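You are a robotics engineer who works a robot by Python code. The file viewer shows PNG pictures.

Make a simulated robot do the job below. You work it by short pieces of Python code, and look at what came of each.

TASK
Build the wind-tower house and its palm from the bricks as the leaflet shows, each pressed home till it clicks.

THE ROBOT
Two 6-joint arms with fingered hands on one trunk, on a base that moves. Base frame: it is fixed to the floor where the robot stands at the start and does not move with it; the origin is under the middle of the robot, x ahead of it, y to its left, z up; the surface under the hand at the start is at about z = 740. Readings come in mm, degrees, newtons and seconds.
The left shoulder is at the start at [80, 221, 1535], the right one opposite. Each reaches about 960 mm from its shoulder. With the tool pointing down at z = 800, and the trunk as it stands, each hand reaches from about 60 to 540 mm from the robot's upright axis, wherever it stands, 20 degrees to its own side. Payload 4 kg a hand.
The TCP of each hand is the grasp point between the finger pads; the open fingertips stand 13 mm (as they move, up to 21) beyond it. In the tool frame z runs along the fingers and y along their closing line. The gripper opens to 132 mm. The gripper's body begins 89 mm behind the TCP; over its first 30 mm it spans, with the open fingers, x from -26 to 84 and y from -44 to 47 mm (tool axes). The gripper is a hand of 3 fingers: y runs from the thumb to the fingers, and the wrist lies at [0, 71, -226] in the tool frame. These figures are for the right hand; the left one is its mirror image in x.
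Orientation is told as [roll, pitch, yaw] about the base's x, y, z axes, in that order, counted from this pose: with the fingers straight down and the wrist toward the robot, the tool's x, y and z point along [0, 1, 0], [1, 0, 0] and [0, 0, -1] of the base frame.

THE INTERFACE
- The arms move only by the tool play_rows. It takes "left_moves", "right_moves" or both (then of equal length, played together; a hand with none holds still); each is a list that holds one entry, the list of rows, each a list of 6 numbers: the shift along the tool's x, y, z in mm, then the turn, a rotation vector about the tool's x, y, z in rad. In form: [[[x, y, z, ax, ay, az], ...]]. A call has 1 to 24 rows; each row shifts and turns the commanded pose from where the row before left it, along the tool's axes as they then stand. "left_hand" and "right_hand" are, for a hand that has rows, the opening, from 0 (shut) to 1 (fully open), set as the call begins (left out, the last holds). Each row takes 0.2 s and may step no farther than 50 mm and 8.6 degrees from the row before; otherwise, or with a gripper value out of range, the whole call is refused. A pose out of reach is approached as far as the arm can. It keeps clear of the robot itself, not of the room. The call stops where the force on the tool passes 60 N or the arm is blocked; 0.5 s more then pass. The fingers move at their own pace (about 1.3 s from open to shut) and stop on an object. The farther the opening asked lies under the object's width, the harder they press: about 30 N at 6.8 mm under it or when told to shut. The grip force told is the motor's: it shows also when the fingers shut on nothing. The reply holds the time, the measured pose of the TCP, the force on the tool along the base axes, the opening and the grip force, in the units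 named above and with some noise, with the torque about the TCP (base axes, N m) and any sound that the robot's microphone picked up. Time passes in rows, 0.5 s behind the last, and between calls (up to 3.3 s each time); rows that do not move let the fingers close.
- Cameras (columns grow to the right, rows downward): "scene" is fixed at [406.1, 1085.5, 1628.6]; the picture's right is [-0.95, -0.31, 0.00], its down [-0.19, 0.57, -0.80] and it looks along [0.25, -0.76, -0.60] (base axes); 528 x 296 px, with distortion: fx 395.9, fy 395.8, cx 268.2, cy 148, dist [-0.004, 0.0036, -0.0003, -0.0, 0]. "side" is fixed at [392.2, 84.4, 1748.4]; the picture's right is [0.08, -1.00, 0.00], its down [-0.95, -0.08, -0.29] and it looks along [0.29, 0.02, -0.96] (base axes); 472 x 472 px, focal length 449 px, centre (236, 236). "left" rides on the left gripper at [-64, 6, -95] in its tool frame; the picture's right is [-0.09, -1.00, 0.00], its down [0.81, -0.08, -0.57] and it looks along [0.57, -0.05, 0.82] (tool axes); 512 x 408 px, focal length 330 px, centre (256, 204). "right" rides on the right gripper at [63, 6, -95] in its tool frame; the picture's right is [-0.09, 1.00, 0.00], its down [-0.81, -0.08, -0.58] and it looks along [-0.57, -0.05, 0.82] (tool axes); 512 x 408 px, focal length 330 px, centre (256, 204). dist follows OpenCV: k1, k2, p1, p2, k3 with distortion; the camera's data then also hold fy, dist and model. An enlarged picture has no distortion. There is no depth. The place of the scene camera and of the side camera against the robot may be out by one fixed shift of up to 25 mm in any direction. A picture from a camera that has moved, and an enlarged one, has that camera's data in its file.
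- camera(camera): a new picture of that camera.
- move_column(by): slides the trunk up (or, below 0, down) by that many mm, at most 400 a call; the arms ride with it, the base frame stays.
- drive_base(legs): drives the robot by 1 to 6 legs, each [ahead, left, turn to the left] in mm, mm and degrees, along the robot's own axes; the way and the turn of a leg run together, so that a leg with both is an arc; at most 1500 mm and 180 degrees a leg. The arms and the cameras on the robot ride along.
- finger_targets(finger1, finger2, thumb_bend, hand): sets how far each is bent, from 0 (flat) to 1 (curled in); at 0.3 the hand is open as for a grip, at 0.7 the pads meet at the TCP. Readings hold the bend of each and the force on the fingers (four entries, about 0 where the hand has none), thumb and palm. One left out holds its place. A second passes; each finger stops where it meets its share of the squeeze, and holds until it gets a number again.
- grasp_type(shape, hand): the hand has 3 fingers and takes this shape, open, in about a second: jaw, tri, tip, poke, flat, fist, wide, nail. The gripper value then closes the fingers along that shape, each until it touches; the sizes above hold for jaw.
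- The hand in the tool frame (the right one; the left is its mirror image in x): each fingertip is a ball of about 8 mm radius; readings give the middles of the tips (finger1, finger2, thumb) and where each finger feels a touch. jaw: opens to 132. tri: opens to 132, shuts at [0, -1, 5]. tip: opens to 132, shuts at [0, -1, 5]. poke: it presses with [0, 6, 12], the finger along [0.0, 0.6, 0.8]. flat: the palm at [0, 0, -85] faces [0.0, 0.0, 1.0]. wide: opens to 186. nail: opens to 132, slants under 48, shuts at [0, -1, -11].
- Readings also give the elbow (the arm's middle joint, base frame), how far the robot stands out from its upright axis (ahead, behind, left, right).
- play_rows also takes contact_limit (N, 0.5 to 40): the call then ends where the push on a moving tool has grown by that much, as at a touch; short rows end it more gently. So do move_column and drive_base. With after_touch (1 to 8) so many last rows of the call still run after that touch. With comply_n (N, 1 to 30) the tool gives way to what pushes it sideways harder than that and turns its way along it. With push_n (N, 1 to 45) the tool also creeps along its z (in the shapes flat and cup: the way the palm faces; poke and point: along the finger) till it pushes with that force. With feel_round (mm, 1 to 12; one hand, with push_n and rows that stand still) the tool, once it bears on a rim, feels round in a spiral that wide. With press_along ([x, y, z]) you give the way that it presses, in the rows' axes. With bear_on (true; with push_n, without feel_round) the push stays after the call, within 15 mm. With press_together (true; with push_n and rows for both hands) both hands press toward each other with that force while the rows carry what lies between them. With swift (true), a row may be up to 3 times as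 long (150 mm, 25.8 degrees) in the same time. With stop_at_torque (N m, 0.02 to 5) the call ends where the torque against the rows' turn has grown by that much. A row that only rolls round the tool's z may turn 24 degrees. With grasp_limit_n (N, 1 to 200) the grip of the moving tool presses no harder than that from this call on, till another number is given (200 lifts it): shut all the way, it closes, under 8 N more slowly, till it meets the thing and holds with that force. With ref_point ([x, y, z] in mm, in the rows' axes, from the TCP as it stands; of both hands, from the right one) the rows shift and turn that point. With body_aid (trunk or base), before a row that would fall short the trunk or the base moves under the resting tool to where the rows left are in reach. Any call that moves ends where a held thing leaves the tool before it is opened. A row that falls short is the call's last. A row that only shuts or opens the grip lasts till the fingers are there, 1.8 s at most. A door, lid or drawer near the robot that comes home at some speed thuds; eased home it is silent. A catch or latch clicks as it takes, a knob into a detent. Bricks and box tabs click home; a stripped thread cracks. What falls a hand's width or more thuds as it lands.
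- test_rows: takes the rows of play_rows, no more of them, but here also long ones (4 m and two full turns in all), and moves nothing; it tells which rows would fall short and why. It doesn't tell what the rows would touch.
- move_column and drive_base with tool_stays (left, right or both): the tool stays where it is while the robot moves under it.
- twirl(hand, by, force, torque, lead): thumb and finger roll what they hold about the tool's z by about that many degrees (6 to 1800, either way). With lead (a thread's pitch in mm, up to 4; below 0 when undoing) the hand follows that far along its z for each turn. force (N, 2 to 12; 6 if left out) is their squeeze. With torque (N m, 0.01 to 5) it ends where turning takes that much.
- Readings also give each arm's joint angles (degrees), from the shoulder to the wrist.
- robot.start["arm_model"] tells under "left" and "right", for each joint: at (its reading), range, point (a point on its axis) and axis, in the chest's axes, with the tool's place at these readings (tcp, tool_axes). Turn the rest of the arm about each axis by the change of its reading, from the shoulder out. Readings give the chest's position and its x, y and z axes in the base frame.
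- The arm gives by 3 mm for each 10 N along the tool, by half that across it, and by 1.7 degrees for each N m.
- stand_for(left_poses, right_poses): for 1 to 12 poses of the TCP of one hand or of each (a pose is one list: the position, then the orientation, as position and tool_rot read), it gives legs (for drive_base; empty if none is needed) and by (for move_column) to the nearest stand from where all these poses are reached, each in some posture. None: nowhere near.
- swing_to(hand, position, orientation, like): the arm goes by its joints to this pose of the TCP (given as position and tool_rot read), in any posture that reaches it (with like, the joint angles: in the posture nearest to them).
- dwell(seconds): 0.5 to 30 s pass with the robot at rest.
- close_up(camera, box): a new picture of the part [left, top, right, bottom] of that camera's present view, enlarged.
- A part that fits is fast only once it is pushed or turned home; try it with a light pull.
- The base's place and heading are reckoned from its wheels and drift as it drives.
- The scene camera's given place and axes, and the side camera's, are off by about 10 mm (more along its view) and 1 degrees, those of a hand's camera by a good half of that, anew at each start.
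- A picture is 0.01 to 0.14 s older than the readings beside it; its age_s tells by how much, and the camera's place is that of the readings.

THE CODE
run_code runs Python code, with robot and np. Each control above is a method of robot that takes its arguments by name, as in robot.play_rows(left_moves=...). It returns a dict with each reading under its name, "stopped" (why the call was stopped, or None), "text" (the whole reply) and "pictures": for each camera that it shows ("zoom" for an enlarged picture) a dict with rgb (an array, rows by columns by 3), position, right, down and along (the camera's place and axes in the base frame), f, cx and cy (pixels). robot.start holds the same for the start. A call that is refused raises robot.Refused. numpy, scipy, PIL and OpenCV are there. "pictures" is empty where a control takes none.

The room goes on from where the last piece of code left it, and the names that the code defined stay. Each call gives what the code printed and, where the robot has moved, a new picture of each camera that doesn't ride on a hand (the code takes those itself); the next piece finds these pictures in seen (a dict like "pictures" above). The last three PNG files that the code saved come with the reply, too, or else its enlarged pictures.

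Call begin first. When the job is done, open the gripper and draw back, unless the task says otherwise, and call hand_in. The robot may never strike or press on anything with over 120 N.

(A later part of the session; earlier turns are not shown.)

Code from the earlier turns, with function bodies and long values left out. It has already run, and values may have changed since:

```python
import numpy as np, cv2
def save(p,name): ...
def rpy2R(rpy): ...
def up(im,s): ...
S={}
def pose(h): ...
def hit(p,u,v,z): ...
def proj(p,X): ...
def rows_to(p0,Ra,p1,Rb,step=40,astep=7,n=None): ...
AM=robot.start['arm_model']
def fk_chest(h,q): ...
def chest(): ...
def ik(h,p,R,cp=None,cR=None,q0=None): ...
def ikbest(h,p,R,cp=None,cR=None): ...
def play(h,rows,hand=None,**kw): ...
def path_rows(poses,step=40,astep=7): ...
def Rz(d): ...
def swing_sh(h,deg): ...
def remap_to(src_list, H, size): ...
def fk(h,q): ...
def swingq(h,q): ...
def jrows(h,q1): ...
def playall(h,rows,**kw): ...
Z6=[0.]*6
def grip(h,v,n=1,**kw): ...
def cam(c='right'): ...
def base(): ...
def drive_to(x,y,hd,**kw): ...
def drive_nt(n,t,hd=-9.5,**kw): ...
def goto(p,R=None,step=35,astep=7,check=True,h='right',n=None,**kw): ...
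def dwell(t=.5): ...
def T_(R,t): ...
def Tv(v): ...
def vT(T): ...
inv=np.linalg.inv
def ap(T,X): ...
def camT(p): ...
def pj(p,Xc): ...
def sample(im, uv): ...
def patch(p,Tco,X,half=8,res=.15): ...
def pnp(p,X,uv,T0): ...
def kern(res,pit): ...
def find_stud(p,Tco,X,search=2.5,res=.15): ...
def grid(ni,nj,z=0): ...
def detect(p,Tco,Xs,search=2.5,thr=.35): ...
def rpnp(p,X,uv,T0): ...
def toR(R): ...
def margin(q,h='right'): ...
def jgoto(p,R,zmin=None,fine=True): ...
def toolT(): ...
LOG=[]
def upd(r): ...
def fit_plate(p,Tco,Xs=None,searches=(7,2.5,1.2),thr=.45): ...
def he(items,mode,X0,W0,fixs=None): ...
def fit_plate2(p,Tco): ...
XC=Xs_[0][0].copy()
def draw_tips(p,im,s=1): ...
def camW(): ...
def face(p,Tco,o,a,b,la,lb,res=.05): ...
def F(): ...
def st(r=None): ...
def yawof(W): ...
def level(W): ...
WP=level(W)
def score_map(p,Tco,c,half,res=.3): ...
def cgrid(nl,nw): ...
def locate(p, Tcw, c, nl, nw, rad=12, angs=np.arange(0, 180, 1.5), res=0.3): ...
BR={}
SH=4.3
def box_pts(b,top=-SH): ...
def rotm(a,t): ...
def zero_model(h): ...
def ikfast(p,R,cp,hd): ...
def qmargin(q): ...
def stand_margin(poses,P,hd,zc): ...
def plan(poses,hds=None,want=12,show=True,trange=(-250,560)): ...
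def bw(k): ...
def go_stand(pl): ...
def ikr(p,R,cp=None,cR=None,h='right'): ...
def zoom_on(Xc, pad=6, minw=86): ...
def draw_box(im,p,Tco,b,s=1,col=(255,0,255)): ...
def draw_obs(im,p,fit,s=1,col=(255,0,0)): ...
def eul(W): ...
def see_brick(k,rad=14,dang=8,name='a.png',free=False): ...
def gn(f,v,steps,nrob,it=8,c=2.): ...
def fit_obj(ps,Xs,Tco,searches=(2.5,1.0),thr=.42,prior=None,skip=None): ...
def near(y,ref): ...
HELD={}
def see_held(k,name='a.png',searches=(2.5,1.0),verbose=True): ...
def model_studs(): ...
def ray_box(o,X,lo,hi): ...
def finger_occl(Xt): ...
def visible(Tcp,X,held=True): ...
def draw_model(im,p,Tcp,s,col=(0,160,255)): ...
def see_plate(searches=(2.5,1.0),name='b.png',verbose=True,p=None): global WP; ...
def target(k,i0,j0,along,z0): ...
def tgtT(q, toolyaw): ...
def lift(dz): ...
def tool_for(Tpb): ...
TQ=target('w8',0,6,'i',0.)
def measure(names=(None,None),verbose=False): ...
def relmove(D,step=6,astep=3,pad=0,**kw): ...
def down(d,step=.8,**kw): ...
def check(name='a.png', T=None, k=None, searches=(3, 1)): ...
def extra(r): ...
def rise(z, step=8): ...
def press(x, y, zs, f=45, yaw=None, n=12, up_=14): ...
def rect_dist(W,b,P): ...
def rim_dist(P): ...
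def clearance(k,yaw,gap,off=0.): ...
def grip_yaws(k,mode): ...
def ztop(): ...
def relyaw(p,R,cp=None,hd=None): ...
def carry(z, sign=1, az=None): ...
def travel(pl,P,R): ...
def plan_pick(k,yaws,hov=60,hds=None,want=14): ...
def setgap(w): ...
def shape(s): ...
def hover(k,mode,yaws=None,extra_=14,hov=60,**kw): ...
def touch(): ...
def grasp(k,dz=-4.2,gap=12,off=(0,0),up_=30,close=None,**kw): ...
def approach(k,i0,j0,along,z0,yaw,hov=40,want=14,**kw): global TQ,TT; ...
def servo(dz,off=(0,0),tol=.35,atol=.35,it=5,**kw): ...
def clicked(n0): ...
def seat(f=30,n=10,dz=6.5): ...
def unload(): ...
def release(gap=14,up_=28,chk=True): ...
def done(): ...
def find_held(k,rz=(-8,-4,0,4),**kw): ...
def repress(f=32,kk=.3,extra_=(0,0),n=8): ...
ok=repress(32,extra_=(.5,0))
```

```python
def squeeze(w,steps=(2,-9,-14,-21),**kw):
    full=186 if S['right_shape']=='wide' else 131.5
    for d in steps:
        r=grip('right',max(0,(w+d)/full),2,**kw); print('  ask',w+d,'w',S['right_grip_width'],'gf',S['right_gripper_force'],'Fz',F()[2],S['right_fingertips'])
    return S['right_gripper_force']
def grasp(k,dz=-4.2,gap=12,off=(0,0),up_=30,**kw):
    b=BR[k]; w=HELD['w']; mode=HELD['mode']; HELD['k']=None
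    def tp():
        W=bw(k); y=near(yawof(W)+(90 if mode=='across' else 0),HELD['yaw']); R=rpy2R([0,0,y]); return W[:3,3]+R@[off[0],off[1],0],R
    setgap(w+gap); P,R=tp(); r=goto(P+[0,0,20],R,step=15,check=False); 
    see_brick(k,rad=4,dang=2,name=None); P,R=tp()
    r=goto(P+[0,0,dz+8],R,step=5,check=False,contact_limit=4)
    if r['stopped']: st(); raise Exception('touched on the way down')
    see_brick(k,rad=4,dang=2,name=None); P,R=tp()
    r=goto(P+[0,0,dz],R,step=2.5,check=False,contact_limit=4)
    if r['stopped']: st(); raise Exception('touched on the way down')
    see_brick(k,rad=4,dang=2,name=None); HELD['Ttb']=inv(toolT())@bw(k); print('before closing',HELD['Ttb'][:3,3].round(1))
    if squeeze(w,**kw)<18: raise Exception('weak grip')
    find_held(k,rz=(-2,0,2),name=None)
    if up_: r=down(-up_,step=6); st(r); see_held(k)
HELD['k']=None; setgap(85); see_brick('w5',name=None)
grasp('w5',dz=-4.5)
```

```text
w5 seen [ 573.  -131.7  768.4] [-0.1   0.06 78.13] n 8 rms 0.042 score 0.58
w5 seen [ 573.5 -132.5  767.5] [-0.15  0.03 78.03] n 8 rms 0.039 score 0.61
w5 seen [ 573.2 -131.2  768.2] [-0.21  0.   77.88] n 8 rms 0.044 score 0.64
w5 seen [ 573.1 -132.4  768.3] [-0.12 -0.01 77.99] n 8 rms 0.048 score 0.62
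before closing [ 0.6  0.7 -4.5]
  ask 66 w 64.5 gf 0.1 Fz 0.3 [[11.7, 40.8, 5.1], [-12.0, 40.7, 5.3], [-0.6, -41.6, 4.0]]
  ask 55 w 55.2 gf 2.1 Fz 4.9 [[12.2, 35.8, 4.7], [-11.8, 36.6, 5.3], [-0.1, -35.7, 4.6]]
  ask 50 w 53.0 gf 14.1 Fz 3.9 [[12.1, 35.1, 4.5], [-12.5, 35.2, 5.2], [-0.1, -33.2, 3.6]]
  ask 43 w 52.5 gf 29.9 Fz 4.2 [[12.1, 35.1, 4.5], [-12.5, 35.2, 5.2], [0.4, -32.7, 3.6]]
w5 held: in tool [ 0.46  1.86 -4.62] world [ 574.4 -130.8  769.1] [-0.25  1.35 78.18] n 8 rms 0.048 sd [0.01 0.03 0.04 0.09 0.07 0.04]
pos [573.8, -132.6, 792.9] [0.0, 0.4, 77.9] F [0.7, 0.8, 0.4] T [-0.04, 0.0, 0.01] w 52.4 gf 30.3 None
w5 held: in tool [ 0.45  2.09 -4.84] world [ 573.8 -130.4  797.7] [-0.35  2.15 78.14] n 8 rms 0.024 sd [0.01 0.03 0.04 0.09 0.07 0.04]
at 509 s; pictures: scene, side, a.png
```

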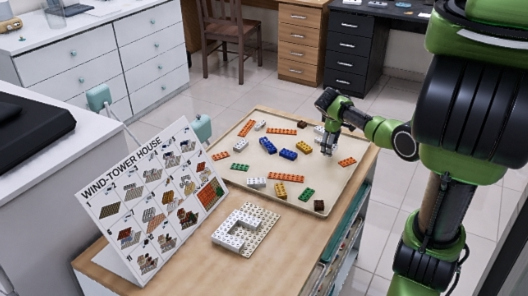

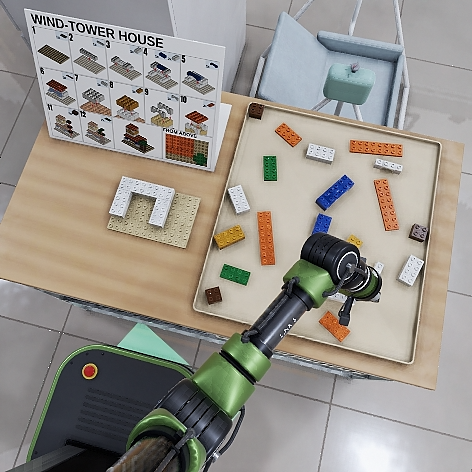

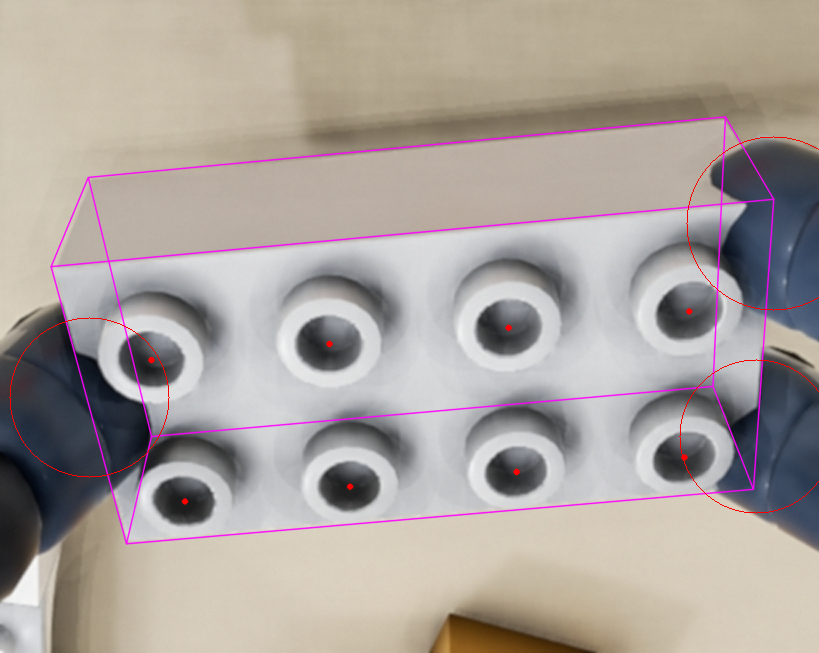

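```python
approach('w5',0,4,'j',19.2,170); print(S['right_joint angles'])
```

```text
plan margin 18.2 n 123 t 466 hd -10.6 zc 1429 | now n 123 t 466 zc 1429
pos [793.3, 370.9, 821.5] [0.5, -1.6, 169.0] F [-0.8, 0.0, 0.4] T [0.04, -0.01, 0.02] w 52.5 gf 29.9 None
w5 held: in tool [ 0.48  2.04 -4.91] world [791.4 370.8 826.5] [  0.18   0.14 169.27] n 8 rms 0.038 sd [0.01 0.03 0.04 0.08 0.07 0.04]
plate [698.7 405.  749.2] [   0.1    -0.18 -100.8 ] n 26 / 27 rms 0.056 sd [0.01 0.01 0.03 0.03 0.04 0.01]
[-29.8, 23.2, 0.0, 65.0, -22.6, -56.1, -142.3]
at 516 s; pictures: scene, side, b.png
```

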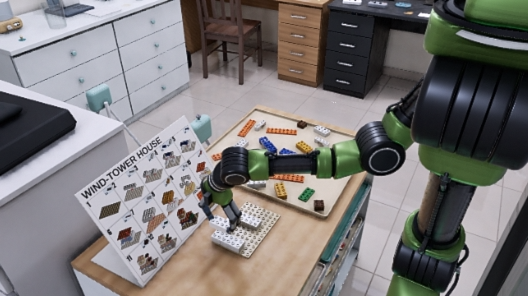

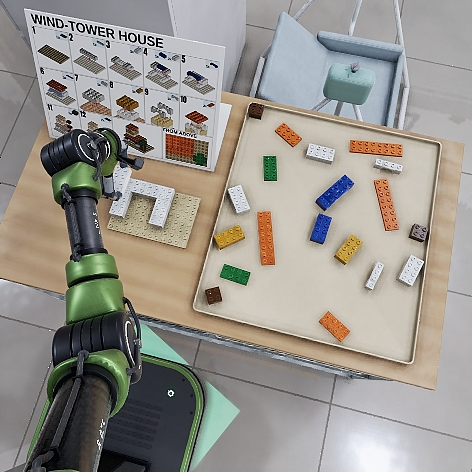

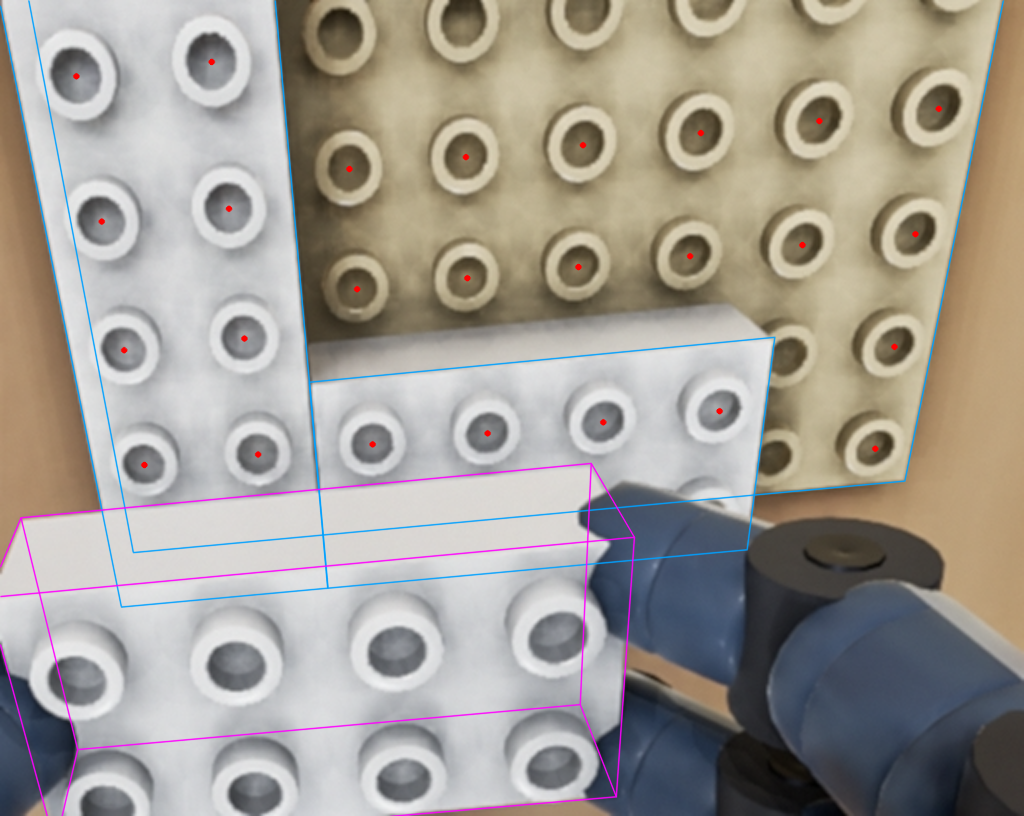

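```python
def radial():
    cp,cR=chest(); sh=cp+cR@np.array(AM['right']['point'][1]); d=pose('right')[0]-sh; d[2]=0; return d/np.linalg.norm(d)
def push(f,n=10,comp=.07):
    v=pose('right')[1].T@(-radial()*comp*(f-max(F()[2],0))/5)
    return play('right',[[float(v[0]),float(v[1]),0,0,0,0]]*5+[Z6]*(n-5),push_n=f)
def seat(f=30,n=11,dz=6.5,zmax=4.0):
    n0=len(LOG); r=down(dz+1,contact_limit=5); Tpb,E,a=measure()
    if E[2]>zmax or np.hypot(*E[:2])>.9: print('not on the studs yet'); st(r); return False
    r=push(f,n); st(r); 
    try: measure((None,'b.png'))
    except Exception as e: print('no measure',e)
    return clicked(n0)
servo(14,tol=1,it=2); servo(6.5)
ok=seat(30); print(ok)
if ok: release(); done()
```

```text
err ijz [ 0.39  1.5  38.68] rot [ 0.05 -0.01  0.06] | n 8 26 rms 0.04 0.04 inhand [ 0.5  2.  -4.9]
err ijz [ 1.09  0.04 15.64] rot [0.1  0.01 0.03] | n 8 21 rms 0.04 0.05 inhand [ 0.5  2.  -4.9]
err ijz [-0.22  0.44 13.69] rot [0.14 0.04 0.06] | n 8 21 rms 0.04 0.05 inhand [ 0.5  2.  -4.9]
err ijz [-0.2   0.42 13.69] rot [0.14 0.07 0.07] | n 8 21 rms 0.04 0.06 inhand [ 0.5  2.  -4.9]
err ijz [ 0.03 -0.45  6.52] rot [-0.26 -0.26 -0.3 ] | n 8 19 rms 0.04 0.05 inhand [ 0.5  2.  -4.9]
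err ijz [-0.51  0.21  6.86] rot [ 0.08 -0.09  0.17] | n 8 20 rms 0.03 0.04 inhand [ 0.5  2.  -4.9]
err ijz [-0.45  0.2   6.02] rot [ 0.12 -0.02  0.22] | n 8 20 rms 0.03 0.05 inhand [ 0.5  2.  -4.9]
err ijz [0.15 0.55 6.15] rot [-0.14  0.35 -0.21] | n 8 20 rms 0.03 0.05 inhand [ 0.5  2.  -4.9]
err ijz [0.4  0.59 7.18] rot [-0.01 -0.06 -0.28] | n 8 19 rms 0.03 0.05 inhand [ 0.5  2.  -4.9]
err ijz [-0.25 -0.01  3.5 ] rot [ 0.06 -0.11 -0.11] | n 8 19 rms 0.04 0.06 inhand [ 0.5  2.2 -5. ]
  >> heard: click
pos [793.0, 372.4, 782.0] [0.3, -1.7, 168.7] F [-0.5, -2.6, 29.6] T [0.03, 0.31, 0.02] w 52.9 gf 30.4 None
err ijz [-0.15 -0.04  0.19] rot [ 0.19  0.19 -0.06] | n 8 19 rms 0.04 0.05 inhand [ 0.6  2.8 -6.8]
True
CHECK w5 ijz [-0.11 -0.03  0.2 ] rot [ 0.23  0.31 -0.09] | n 8 20 rms 0.02 0.05 plate [696.2 404.2 751.2] -100.98
placed ['w8', 'w4', 'w6', 'w5']
at 531 s; pictures: scene, side, b.png, a.png
```

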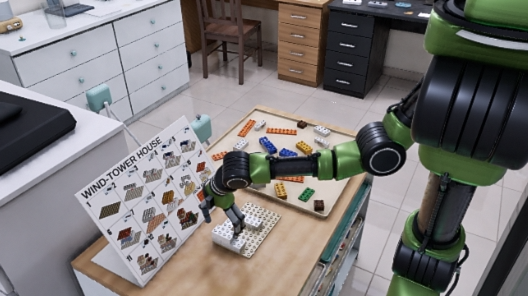

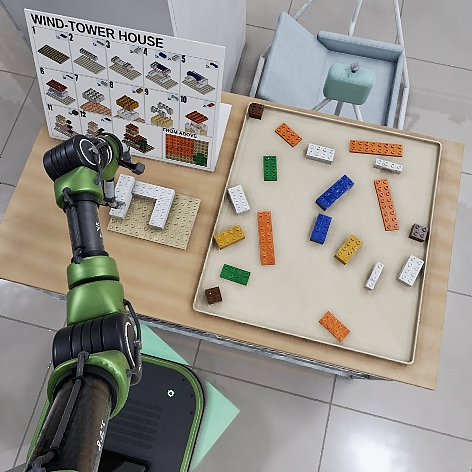

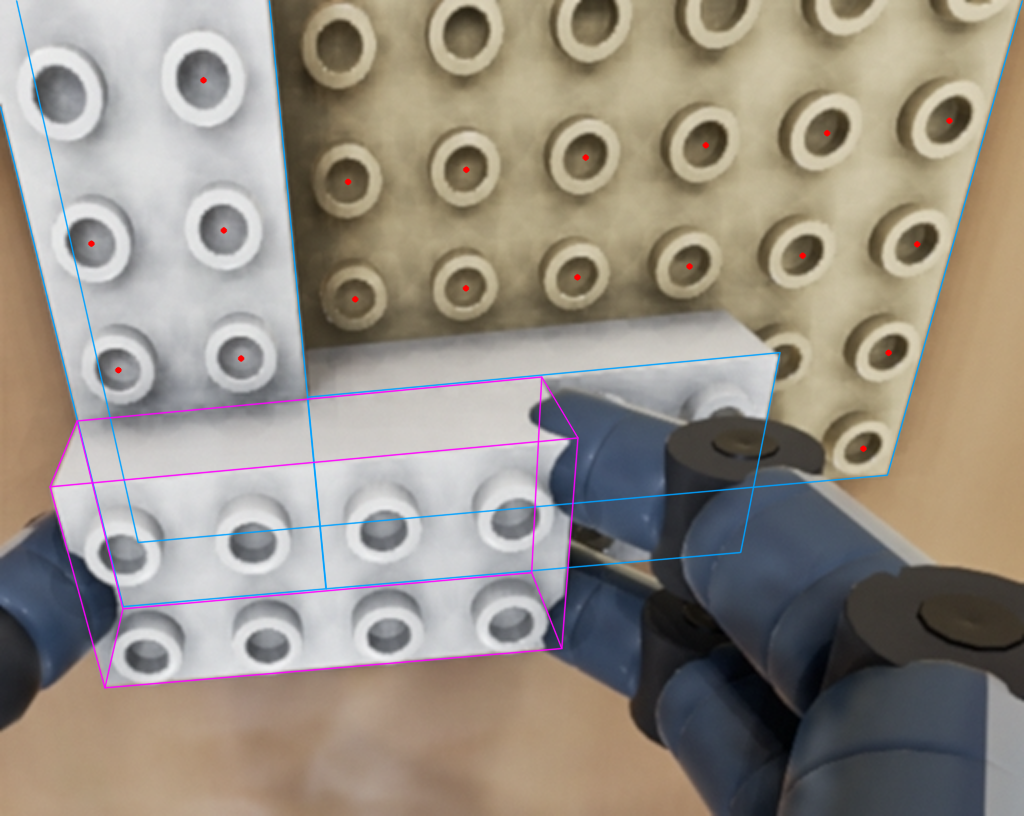

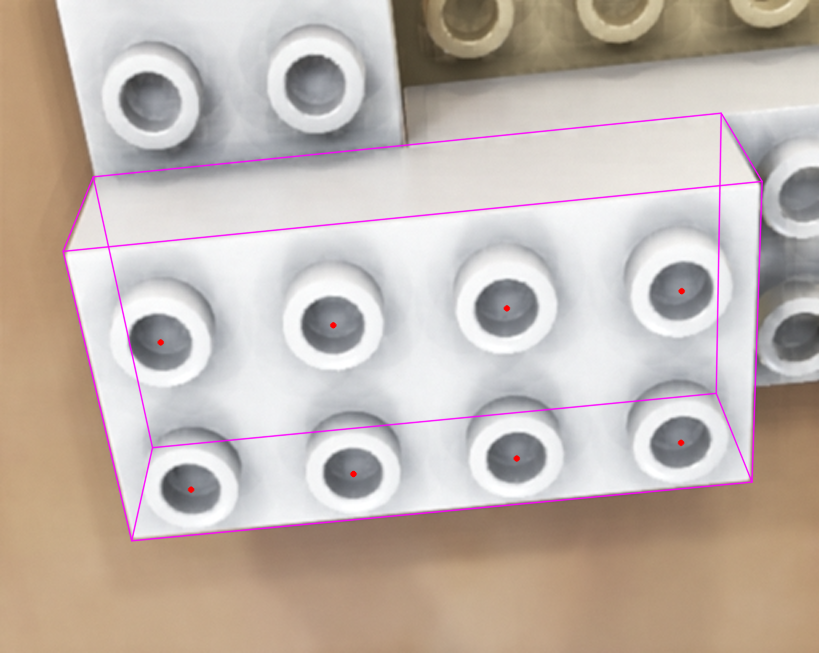

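```python
y=hover('blue','across',yaws=[75])
grasp('blue',dz=-4.5)
approach('blue',2,6,'i',19.2,170); print(S['right_joint angles'])
```

```text
yaw 75 margin 16.8 n 123 t 466 hd -10.6 zc 1380
pos [729.2, -87.2, 827.0] [0.2, 0.0, 75.0] F [0.5, 0.1, -0.4] T [-0.02, 0.0, -0.04] w 84.5 gf 0.0 
blue seen [726.1 -90.7 767.5] [ -0.04  -0.07 163.93] n 8 rms 0.052 score 0.66
blue seen [726.8 -90.8 767.6] [ -0.04   0.02 163.86] n 8 rms 0.043 score 0.67
blue seen [726.6 -91.4 768. ] [ -0.04   0.1  163.85] n 8 rms 0.061 score 0.67
blue seen [727.1 -92.  767.2] [ -0.05   0.01 163.87] n 8 rms 0.081 score 0.68
before closing [-0.1  1.  -4.7]
  ask 34 w 33.4 gf 0.1 Fz 0.7 [[12.0, 25.5, 4.9], [-11.4, 24.5, 5.0], [-0.5, -24.5, 3.8]]
  ask 23 w 26.6 gf 14.3 Fz 1.8 [[12.1, 20.3, 5.2], [-12.2, 20.5, 5.1], [0.4, -19.9, 2.9]]
  ask 18 w 27.1 gf 29.6 Fz -0.1 [[12.6, 21.6, 5.4], [-12.2, 20.5, 5.1], [0.0, -17.8, 2.6]]
  ask 11 w 27.0 gf 29.7 Fz 0.1 [[12.6, 21.6, 5.4], [-12.2, 20.5, 5.1], [0.0, -17.8, 2.6]]
blue held: in tool [ 0.07  0.59 -6.14] world [726.6 -92.3 768.1] [  3.89   0.2  163.95] n 8 rms 0.098 sd [0.05 0.01 0.08 0.1  0.07 0.02]
pos [725.0, -92.4, 792.5] [0.0, 0.3, 73.9] F [0.5, 0.2, 0.0] T [0.02, -0.02, -0.01] w 27.0 gf 29.7 None
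blue held: in tool [ 0.08  0.53 -6.15] world [725.1 -91.8 798.6] [  4.12   0.18 163.95] n 8 rms 0.093 sd [0.05 0.01 0.08 0.1  0.07 0.02]
plan margin 16.9 n 123 t 390 hd -10.6 zc 1380 | now n 123 t 466 zc 1380
pos [795.4, 320.8, 822.6] [0.0, -3.8, 168.9] F [0.0, 0.0, -0.4] T [-0.04, -0.02, -0.02] w 27.0 gf 29.8 None
blue held: in tool [-0.    0.55 -6.04] world [795.3 320.8 828.7] [   0.24    0.28 -101.07] n 8 rms 0.054 sd [0.05 0.01 0.08 0.1  0.07 0.02]
plate [695.7 405.3 749.3] [  -0.1    -0.1  -101.01] n 21 / 22 rms 0.047 sd [0.01 0.02 0.04 0.03 0.03 0.01]
[-31.1, 27.7, 0.0, 66.8, -20.1, -63.9, -144.5]
at 563 s; pictures: scene, side, a.png, b.png
```

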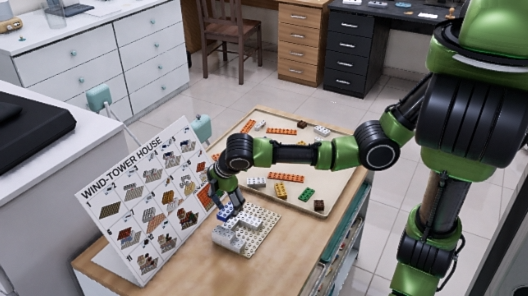

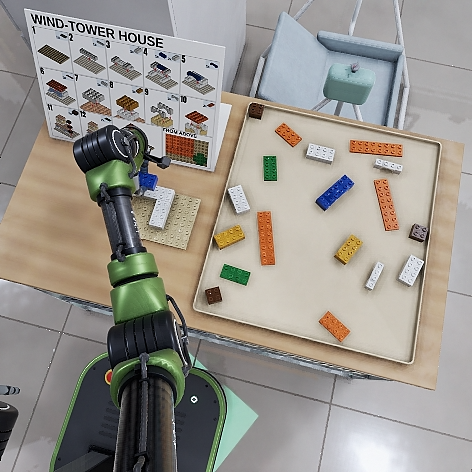

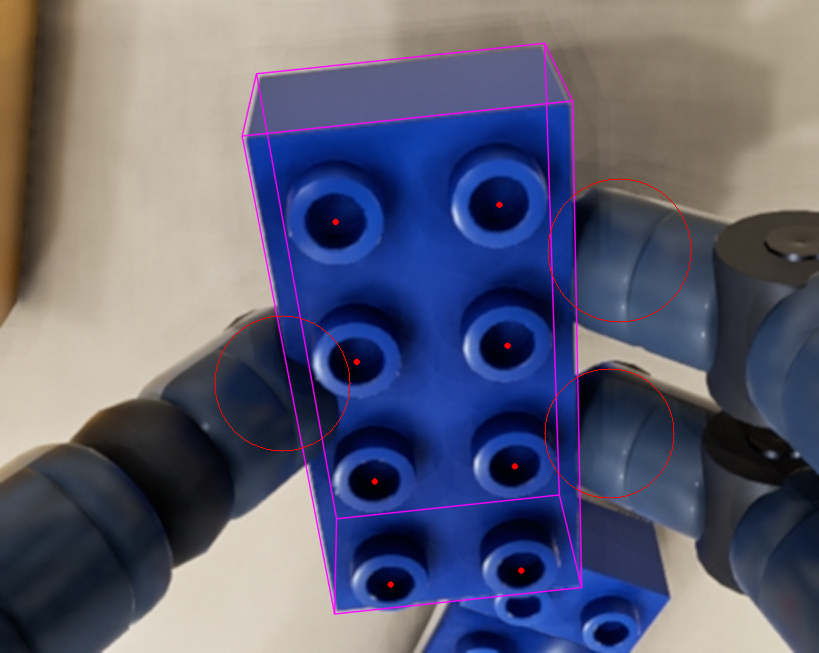

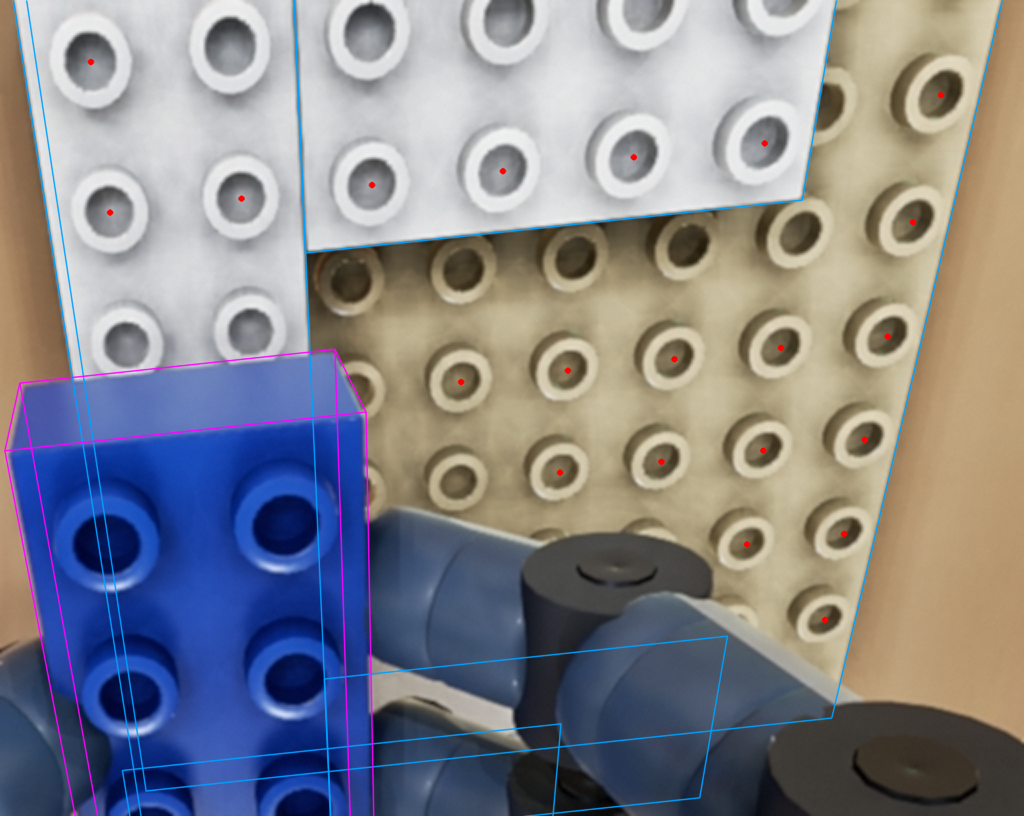

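```python
def put(off=(0,0),f=30,zmax=4.0):
    off=np.array(off,float)
    if off.any():
        servo(TQ['h']+8,off=off,tol=1,it=2); servo(7.5,off=off,tol=1.2,it=1,contact_limit=5)
    else: servo(14,tol=1,it=2)
    servo(6.5,off=off*.08,tol=.42,it=6)
    ok=seat(f,zmax=zmax); print('click' if ok else 'NO CLICK'); return ok
ok=put((2,0))
if ok: release(); done()
```

```text
err ijz [ 0.04  1.69 41.06] rot [ 0.34  0.39 -0.05] | n 8 21 rms 0.06 0.05 inhand [-0.   0.6 -6. ]
err ijz [ 2.89 -0.   29.24] rot [-0.09 -0.18 -0.05] | n 8 20 rms 0.06 0.06 inhand [-0.   0.6 -6. ]
err ijz [ 1.57  0.35 27.22] rot [-0.13 -0.21 -0.06] | n 8 21 rms 0.05 0.07 inhand [-0.   0.6 -6. ]
err ijz [ 1.59  0.36 27.22] rot [-0.13 -0.22 -0.06] | n 8 21 rms 0.05 0.06 inhand [ 0.   0.6 -6. ]
err ijz [2.29 0.86 7.37] rot [ 0.08 -0.16  0.44] | n 8 26 rms 0.05 0.15 inhand [-0.   0.6 -6. ]
err ijz [2.3  0.86 7.4 ] rot [ 0.1  -0.16  0.43] | n 8 25 rms 0.05 0.15 inhand [-0.   0.6 -6. ]
err ijz [-0.43 -0.59  6.16] rot [-0.24  0.3  -0.17] | n 8 23 rms 0.06 0.10 inhand [-0.   0.6 -6. ]
err ijz [ 0.41 -0.11  6.22] rot [-0.1  -0.14 -0.18] | n 8 25 rms 0.05 0.11 inhand [-0.   0.6 -6. ]
Traceback (most recent call last):
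  File "code75", line 7, in put
    ok=seat(f,zmax=zmax); print('click' if ok else 'NO CLICK'); return ok
  File "code73", line 7, in seat
    n0=len(LOG); r=down(dz+1,contact_limit=5); Tpb,E,a=measure()
                                                       ~~~~~~~^^
  File "code48", line 2, in measure
    fb=see_held(HELD['k'],name=names[0],verbose=verbose); fp=see_plate(name=names[1],verbose=verbose)
                                                             ~~~~~~~~~^^^^^^^^^^^^^^^^^^^^^^^^^^^^^^^
  File "code43", line 47, in see_plate
    W=camW()@ft['T']; WP=level(W)
             ~~^^^^^
TypeError: 'NoneType' object is not subscriptable
at 570 s; pictures: scene, side, 684_zoom.png, 686_zoom.png, 687_zoom.png
```

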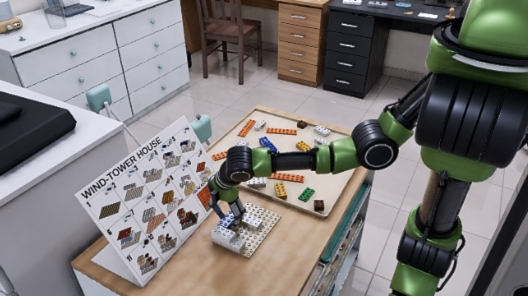

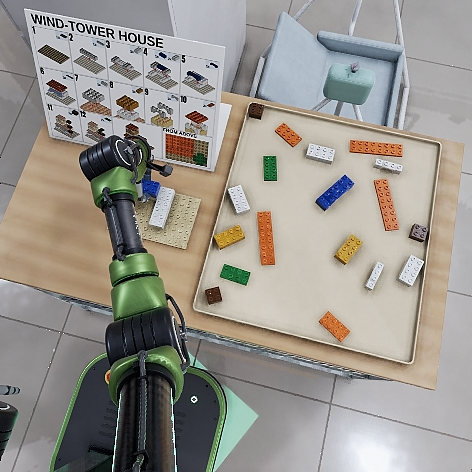

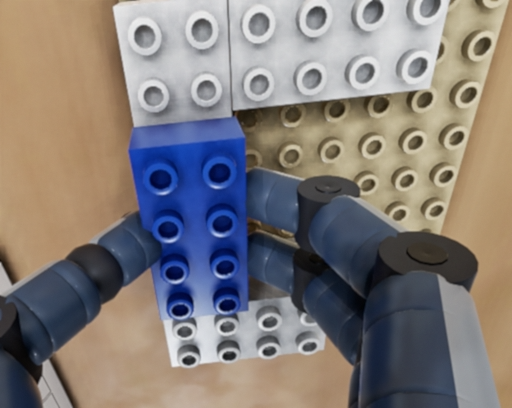

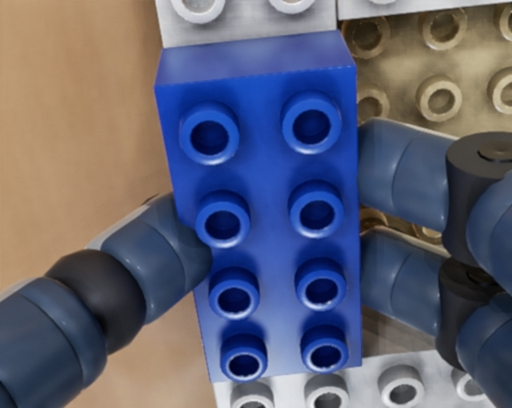

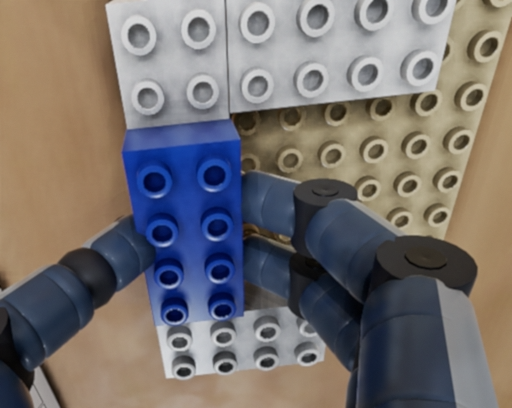

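```python
def see_plate(searches=(3.5,1.0),name='b.png',verbose=True,p=None):
    global WP
    Tcp=inv(camW())@WP; X=model_studs(); X=X[visible(Tcp,X)]
    if p is None: p=zoom_on(ap(Tcp,X),pad=22)
    for ss in (searches,(6.5,2.5,1.0)):
        ft=fit_obj([p],X,Tcp,searches=ss,prior=[20,20,20,.02,.02,.2])
        if ft is not None and ft['n']>=max(4,.55*len(X)) and ft['rms']<.3: break
    else:
        save(p['rgb'],'fail.png'); raise Exception('plate not found '+str(None if ft is None else (ft['n'],len(X),ft['rms'])))
    W=camW()@ft['T']; WP=level(W)
    if verbose: print('plate',W[:3,3].round(1),eul(W),'n',ft['n'],'/',len(X),'rms %.3f'%ft['rms'],'sd',ft['sd'].round(2))
    if name:
        im=up(p['rgb'],2); draw_model(im,p,ft['T'],2); draw_obs(im,p,ft,2)
        if HELD.get('k'): draw_box(im,p,inv(XC)@HELD['Ttb'],BR[HELD['k']],2)
        save(im,name)
    return ft
st(); print(WP[:3,3]); measure((None,'b.png'),verbose=True);
```

```text
pos [794.5, 321.2, 786.0] [0.5, -4.1, 168.9] F [0.5, -0.1, -0.4] T [0.03, 0.02, 0.02] w 27.0 gf 29.6 
[695.02465037 402.85535502 749.4368195 ]
blue held: in tool [ 0.06  0.55 -6.06] world [794.4 321.2 792.1] [  -0.15    0.07 -100.98] n 8 rms 0.063 sd [0.05 0.01 0.07 0.1  0.07 0.02]
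plate [696.5 405.2 750.5] [  -0.01   -0.01 -100.96] n 23 / 25 rms 0.136 sd [0.01 0.01 0.03 0.01 0.02 0.01]
err ijz [-0.16  0.1   3.18] rot [-0.14  0.08 -0.03] | n 8 23 rms 0.06 0.14 inhand [ 0.1  0.5 -6.1]
at 570 s; pictures: b.png
```

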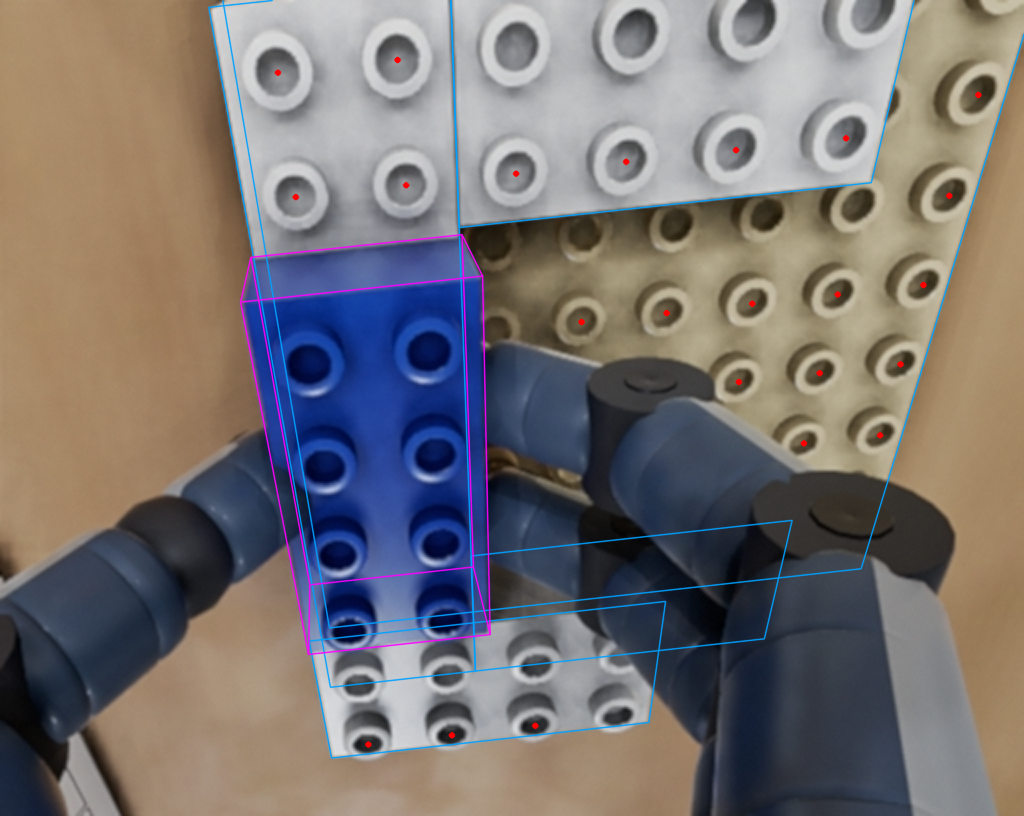

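```python
n0=len(LOG); r=push(30,11); st(r); measure((None,'b.png')); ok=clicked(n0); print(ok)
if ok: release(); done()
```

```text
>> heard: click
pos [795.4, 319.4, 781.6] [0.2, -3.4, 168.9] F [-0.7, -2.1, 29.2] T [0.04, 0.1, -0.02] w 27.9 gf 30.1 None
err ijz [-0.12 -0.05 -0.25] rot [ 0.19  0.14 -0.01] | n 8 23 rms 0.05 0.14 inhand [ 0.1  1.2 -8.1]
True
CHECK blue ijz [-0.06 -0.07 -0.24] rot [ 0.16  0.2  -0.01] | n 8 31 rms 0.04 0.13 plate [692.2 404.5 749.9] -101.16
placed ['w8', 'w4', 'w6', 'w5', 'blue']
at 578 s; pictures: scene, side, b.png, a.png
```

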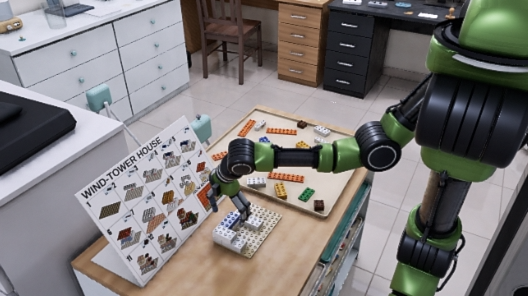

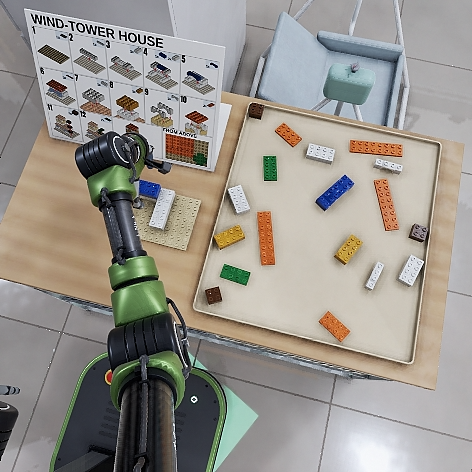

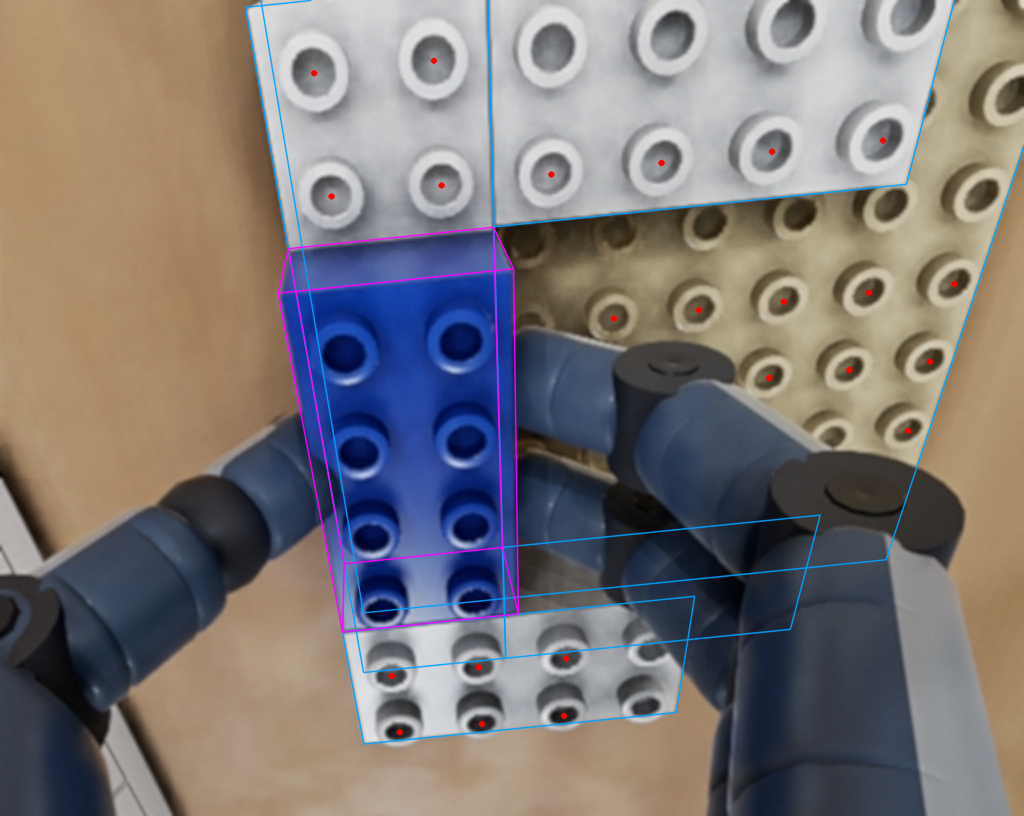

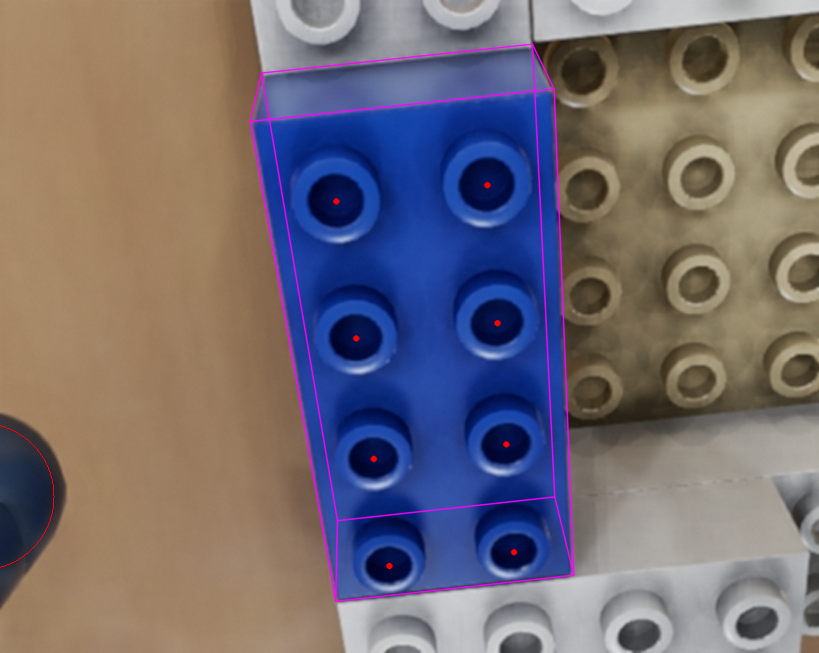

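```python
y=hover('w3','ends',yaws=[153])
def show_grip(k,yaw,gap,name='b.png',off=0.,zb=4):
    p=cam(); Tcw=inv(camW()); im=up(p['rgb'],2); W=bw(k); R=rpy2R([0,0,yaw]); z=W[2,3]-SH-BR[k]['h']
    for x,s in((12,1),(-12,1),(0,-1)):
        c=W[:3,3]+R@[x+off,s*(gap/2+8),0]; a=np.linspace(0,6.3,30)
        q=pj(p,ap(Tcw,np.c_[c[0]+9*np.cos(a),c[1]+9*np.sin(a),z+zb+0*a]))*2; cv2.polylines(im,[q.astype(np.int32)],True,(255,0,0),1)
    save(im,name); return p
p=show_grip('w3',y,76)
```

```text
yaw 153 margin 15.5 n 116 t -50 hd -10.4 zc 1379
pos [646.2, -292.0, 826.8] [0.0, -0.2, 153.0] F [0.1, -1.2, -0.9] T [0.01, -0.01, -0.01] w 84.0 gf 0.1 
w3 seen [ 643.4 -295.1  768.4] [  0.01  -0.01 152.23] n 8 rms 0.014 score 0.61
at 589 s; pictures: scene, side, a.png, b.png
```

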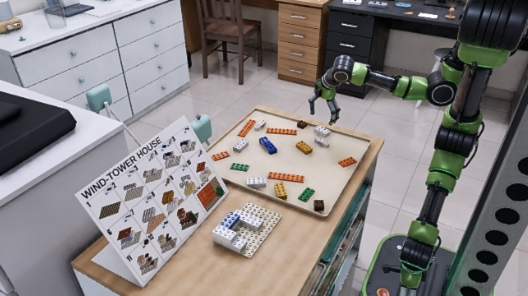

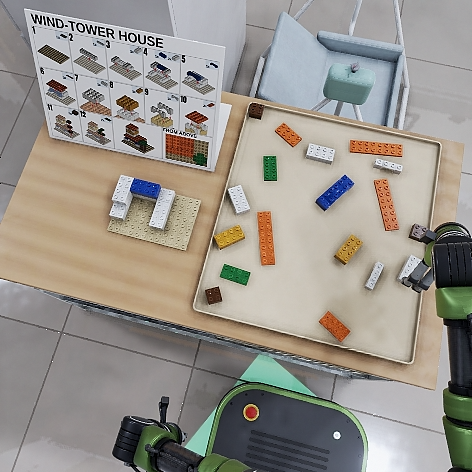

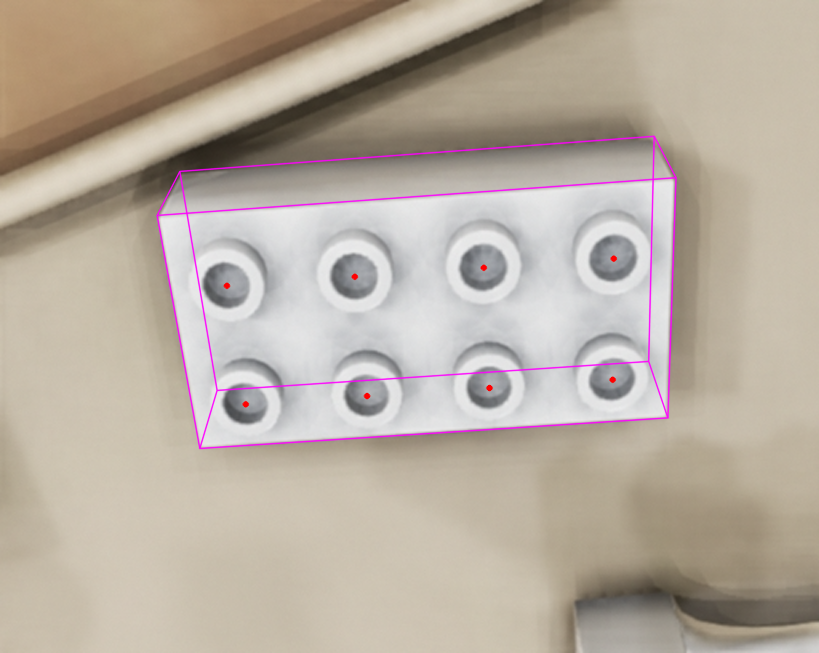

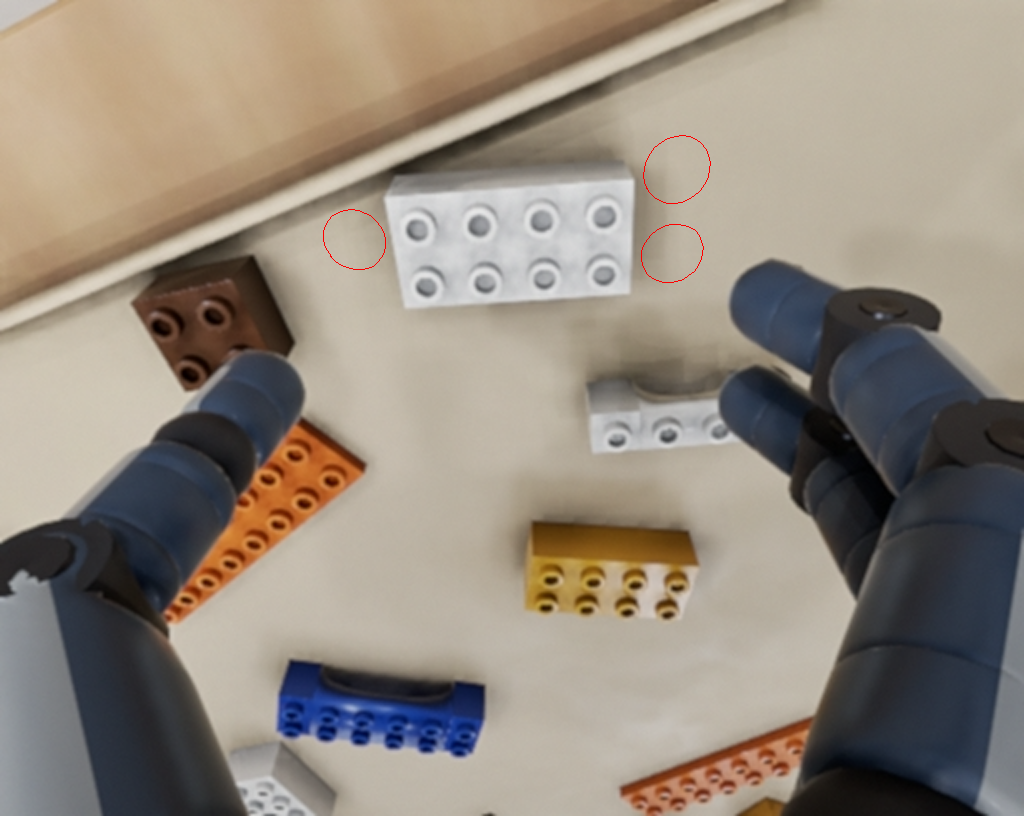

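```python
grasp('w3',dz=-4.5,gap=10)
approach('w3',6,4,'j',19.2,170); print(S['right_joint angles'])
```

```text
w3 seen [ 641.6 -294.2  768. ] [ -0.15  -0.01 152.34] n 8 rms 0.039 score 0.64
w3 seen [ 643.1 -294.6  769. ] [ -0.19  -0.05 152.47] n 8 rms 0.044 score 0.64
w3 seen [ 642.3 -295.5  769.1] [ -0.1   -0.04 152.5 ] n 8 rms 0.031 score 0.65
before closing [-0.7  0.3 -3.9]
  ask 66 w 66.0 gf 0.0 Fz -0.6 [[11.9, 40.9, 4.3], [-12.2, 40.8, 5.2], [0.5, -42.7, 3.5]]
  ask 55 w 58.4 gf 13.7 Fz 0.2 [[12.0, 38.4, 5.6], [-12.2, 36.9, 5.0], [-0.2, -37.9, 4.3]]
  ask 50 w 57.2 gf 30.1 Fz 0.9 [[11.7, 36.9, 4.9], [-12.2, 36.9, 5.0], [-0.1, -36.6, 3.6]]
  ask 43 w 57.2 gf 30.0 Fz -0.6 [[11.7, 36.9, 4.9], [-12.2, 36.9, 5.0], [-0.1, -36.6, 3.6]]
w3 held: in tool [-0.74  0.85 -4.8 ] world [ 641.8 -295.2  769.9] [ -0.35   0.89 152.69] n 8 rms 0.053 sd [0.01 0.03 0.04 0.09 0.07 0.04]
pos [642.1, -295.1, 792.4] [-0.1, -0.1, 152.6] F [0.9, -0.5, -1.3] T [-0.07, -0.02, -0.02] w 57.2 gf 29.9 None
w3 held: in tool [-0.75  0.84 -4.79] world [ 641.7 -294.1  797.2] [ -0.41   0.93 152.67] n 8 rms 0.047 sd [0.01 0.03 0.04 0.09 0.08 0.04]
plan margin 16.0 n 123 t 270 hd -10.3 zc 1380 | now n 123 t -57 zc 1380
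pos [763.8, 275.7, 823.8] [0.3, -1.2, 168.7] F [-0.1, 0.3, -0.8] T [0.0, 0.06, 0.0] w 57.2 gf 30.5 None
w3 held: in tool [-0.73  0.77 -4.76] world [763.3 276.6 828.6] [ -0.08  -0.22 168.77] n 8 rms 0.041 sd [0.01 0.03 0.04 0.09 0.07 0.04]
plate [698.1 401.7 750.9] [   0.15    0.08 -101.46] n 40 / 43 rms 0.072 sd [0.01 0.02 0.04 0.02 0.02 0.01]
[-39.1, 29.2, 0.0, 63.8, -26.7, -64.1, -134.8]
at 610 s; pictures: scene, side, a.png, b.png
```

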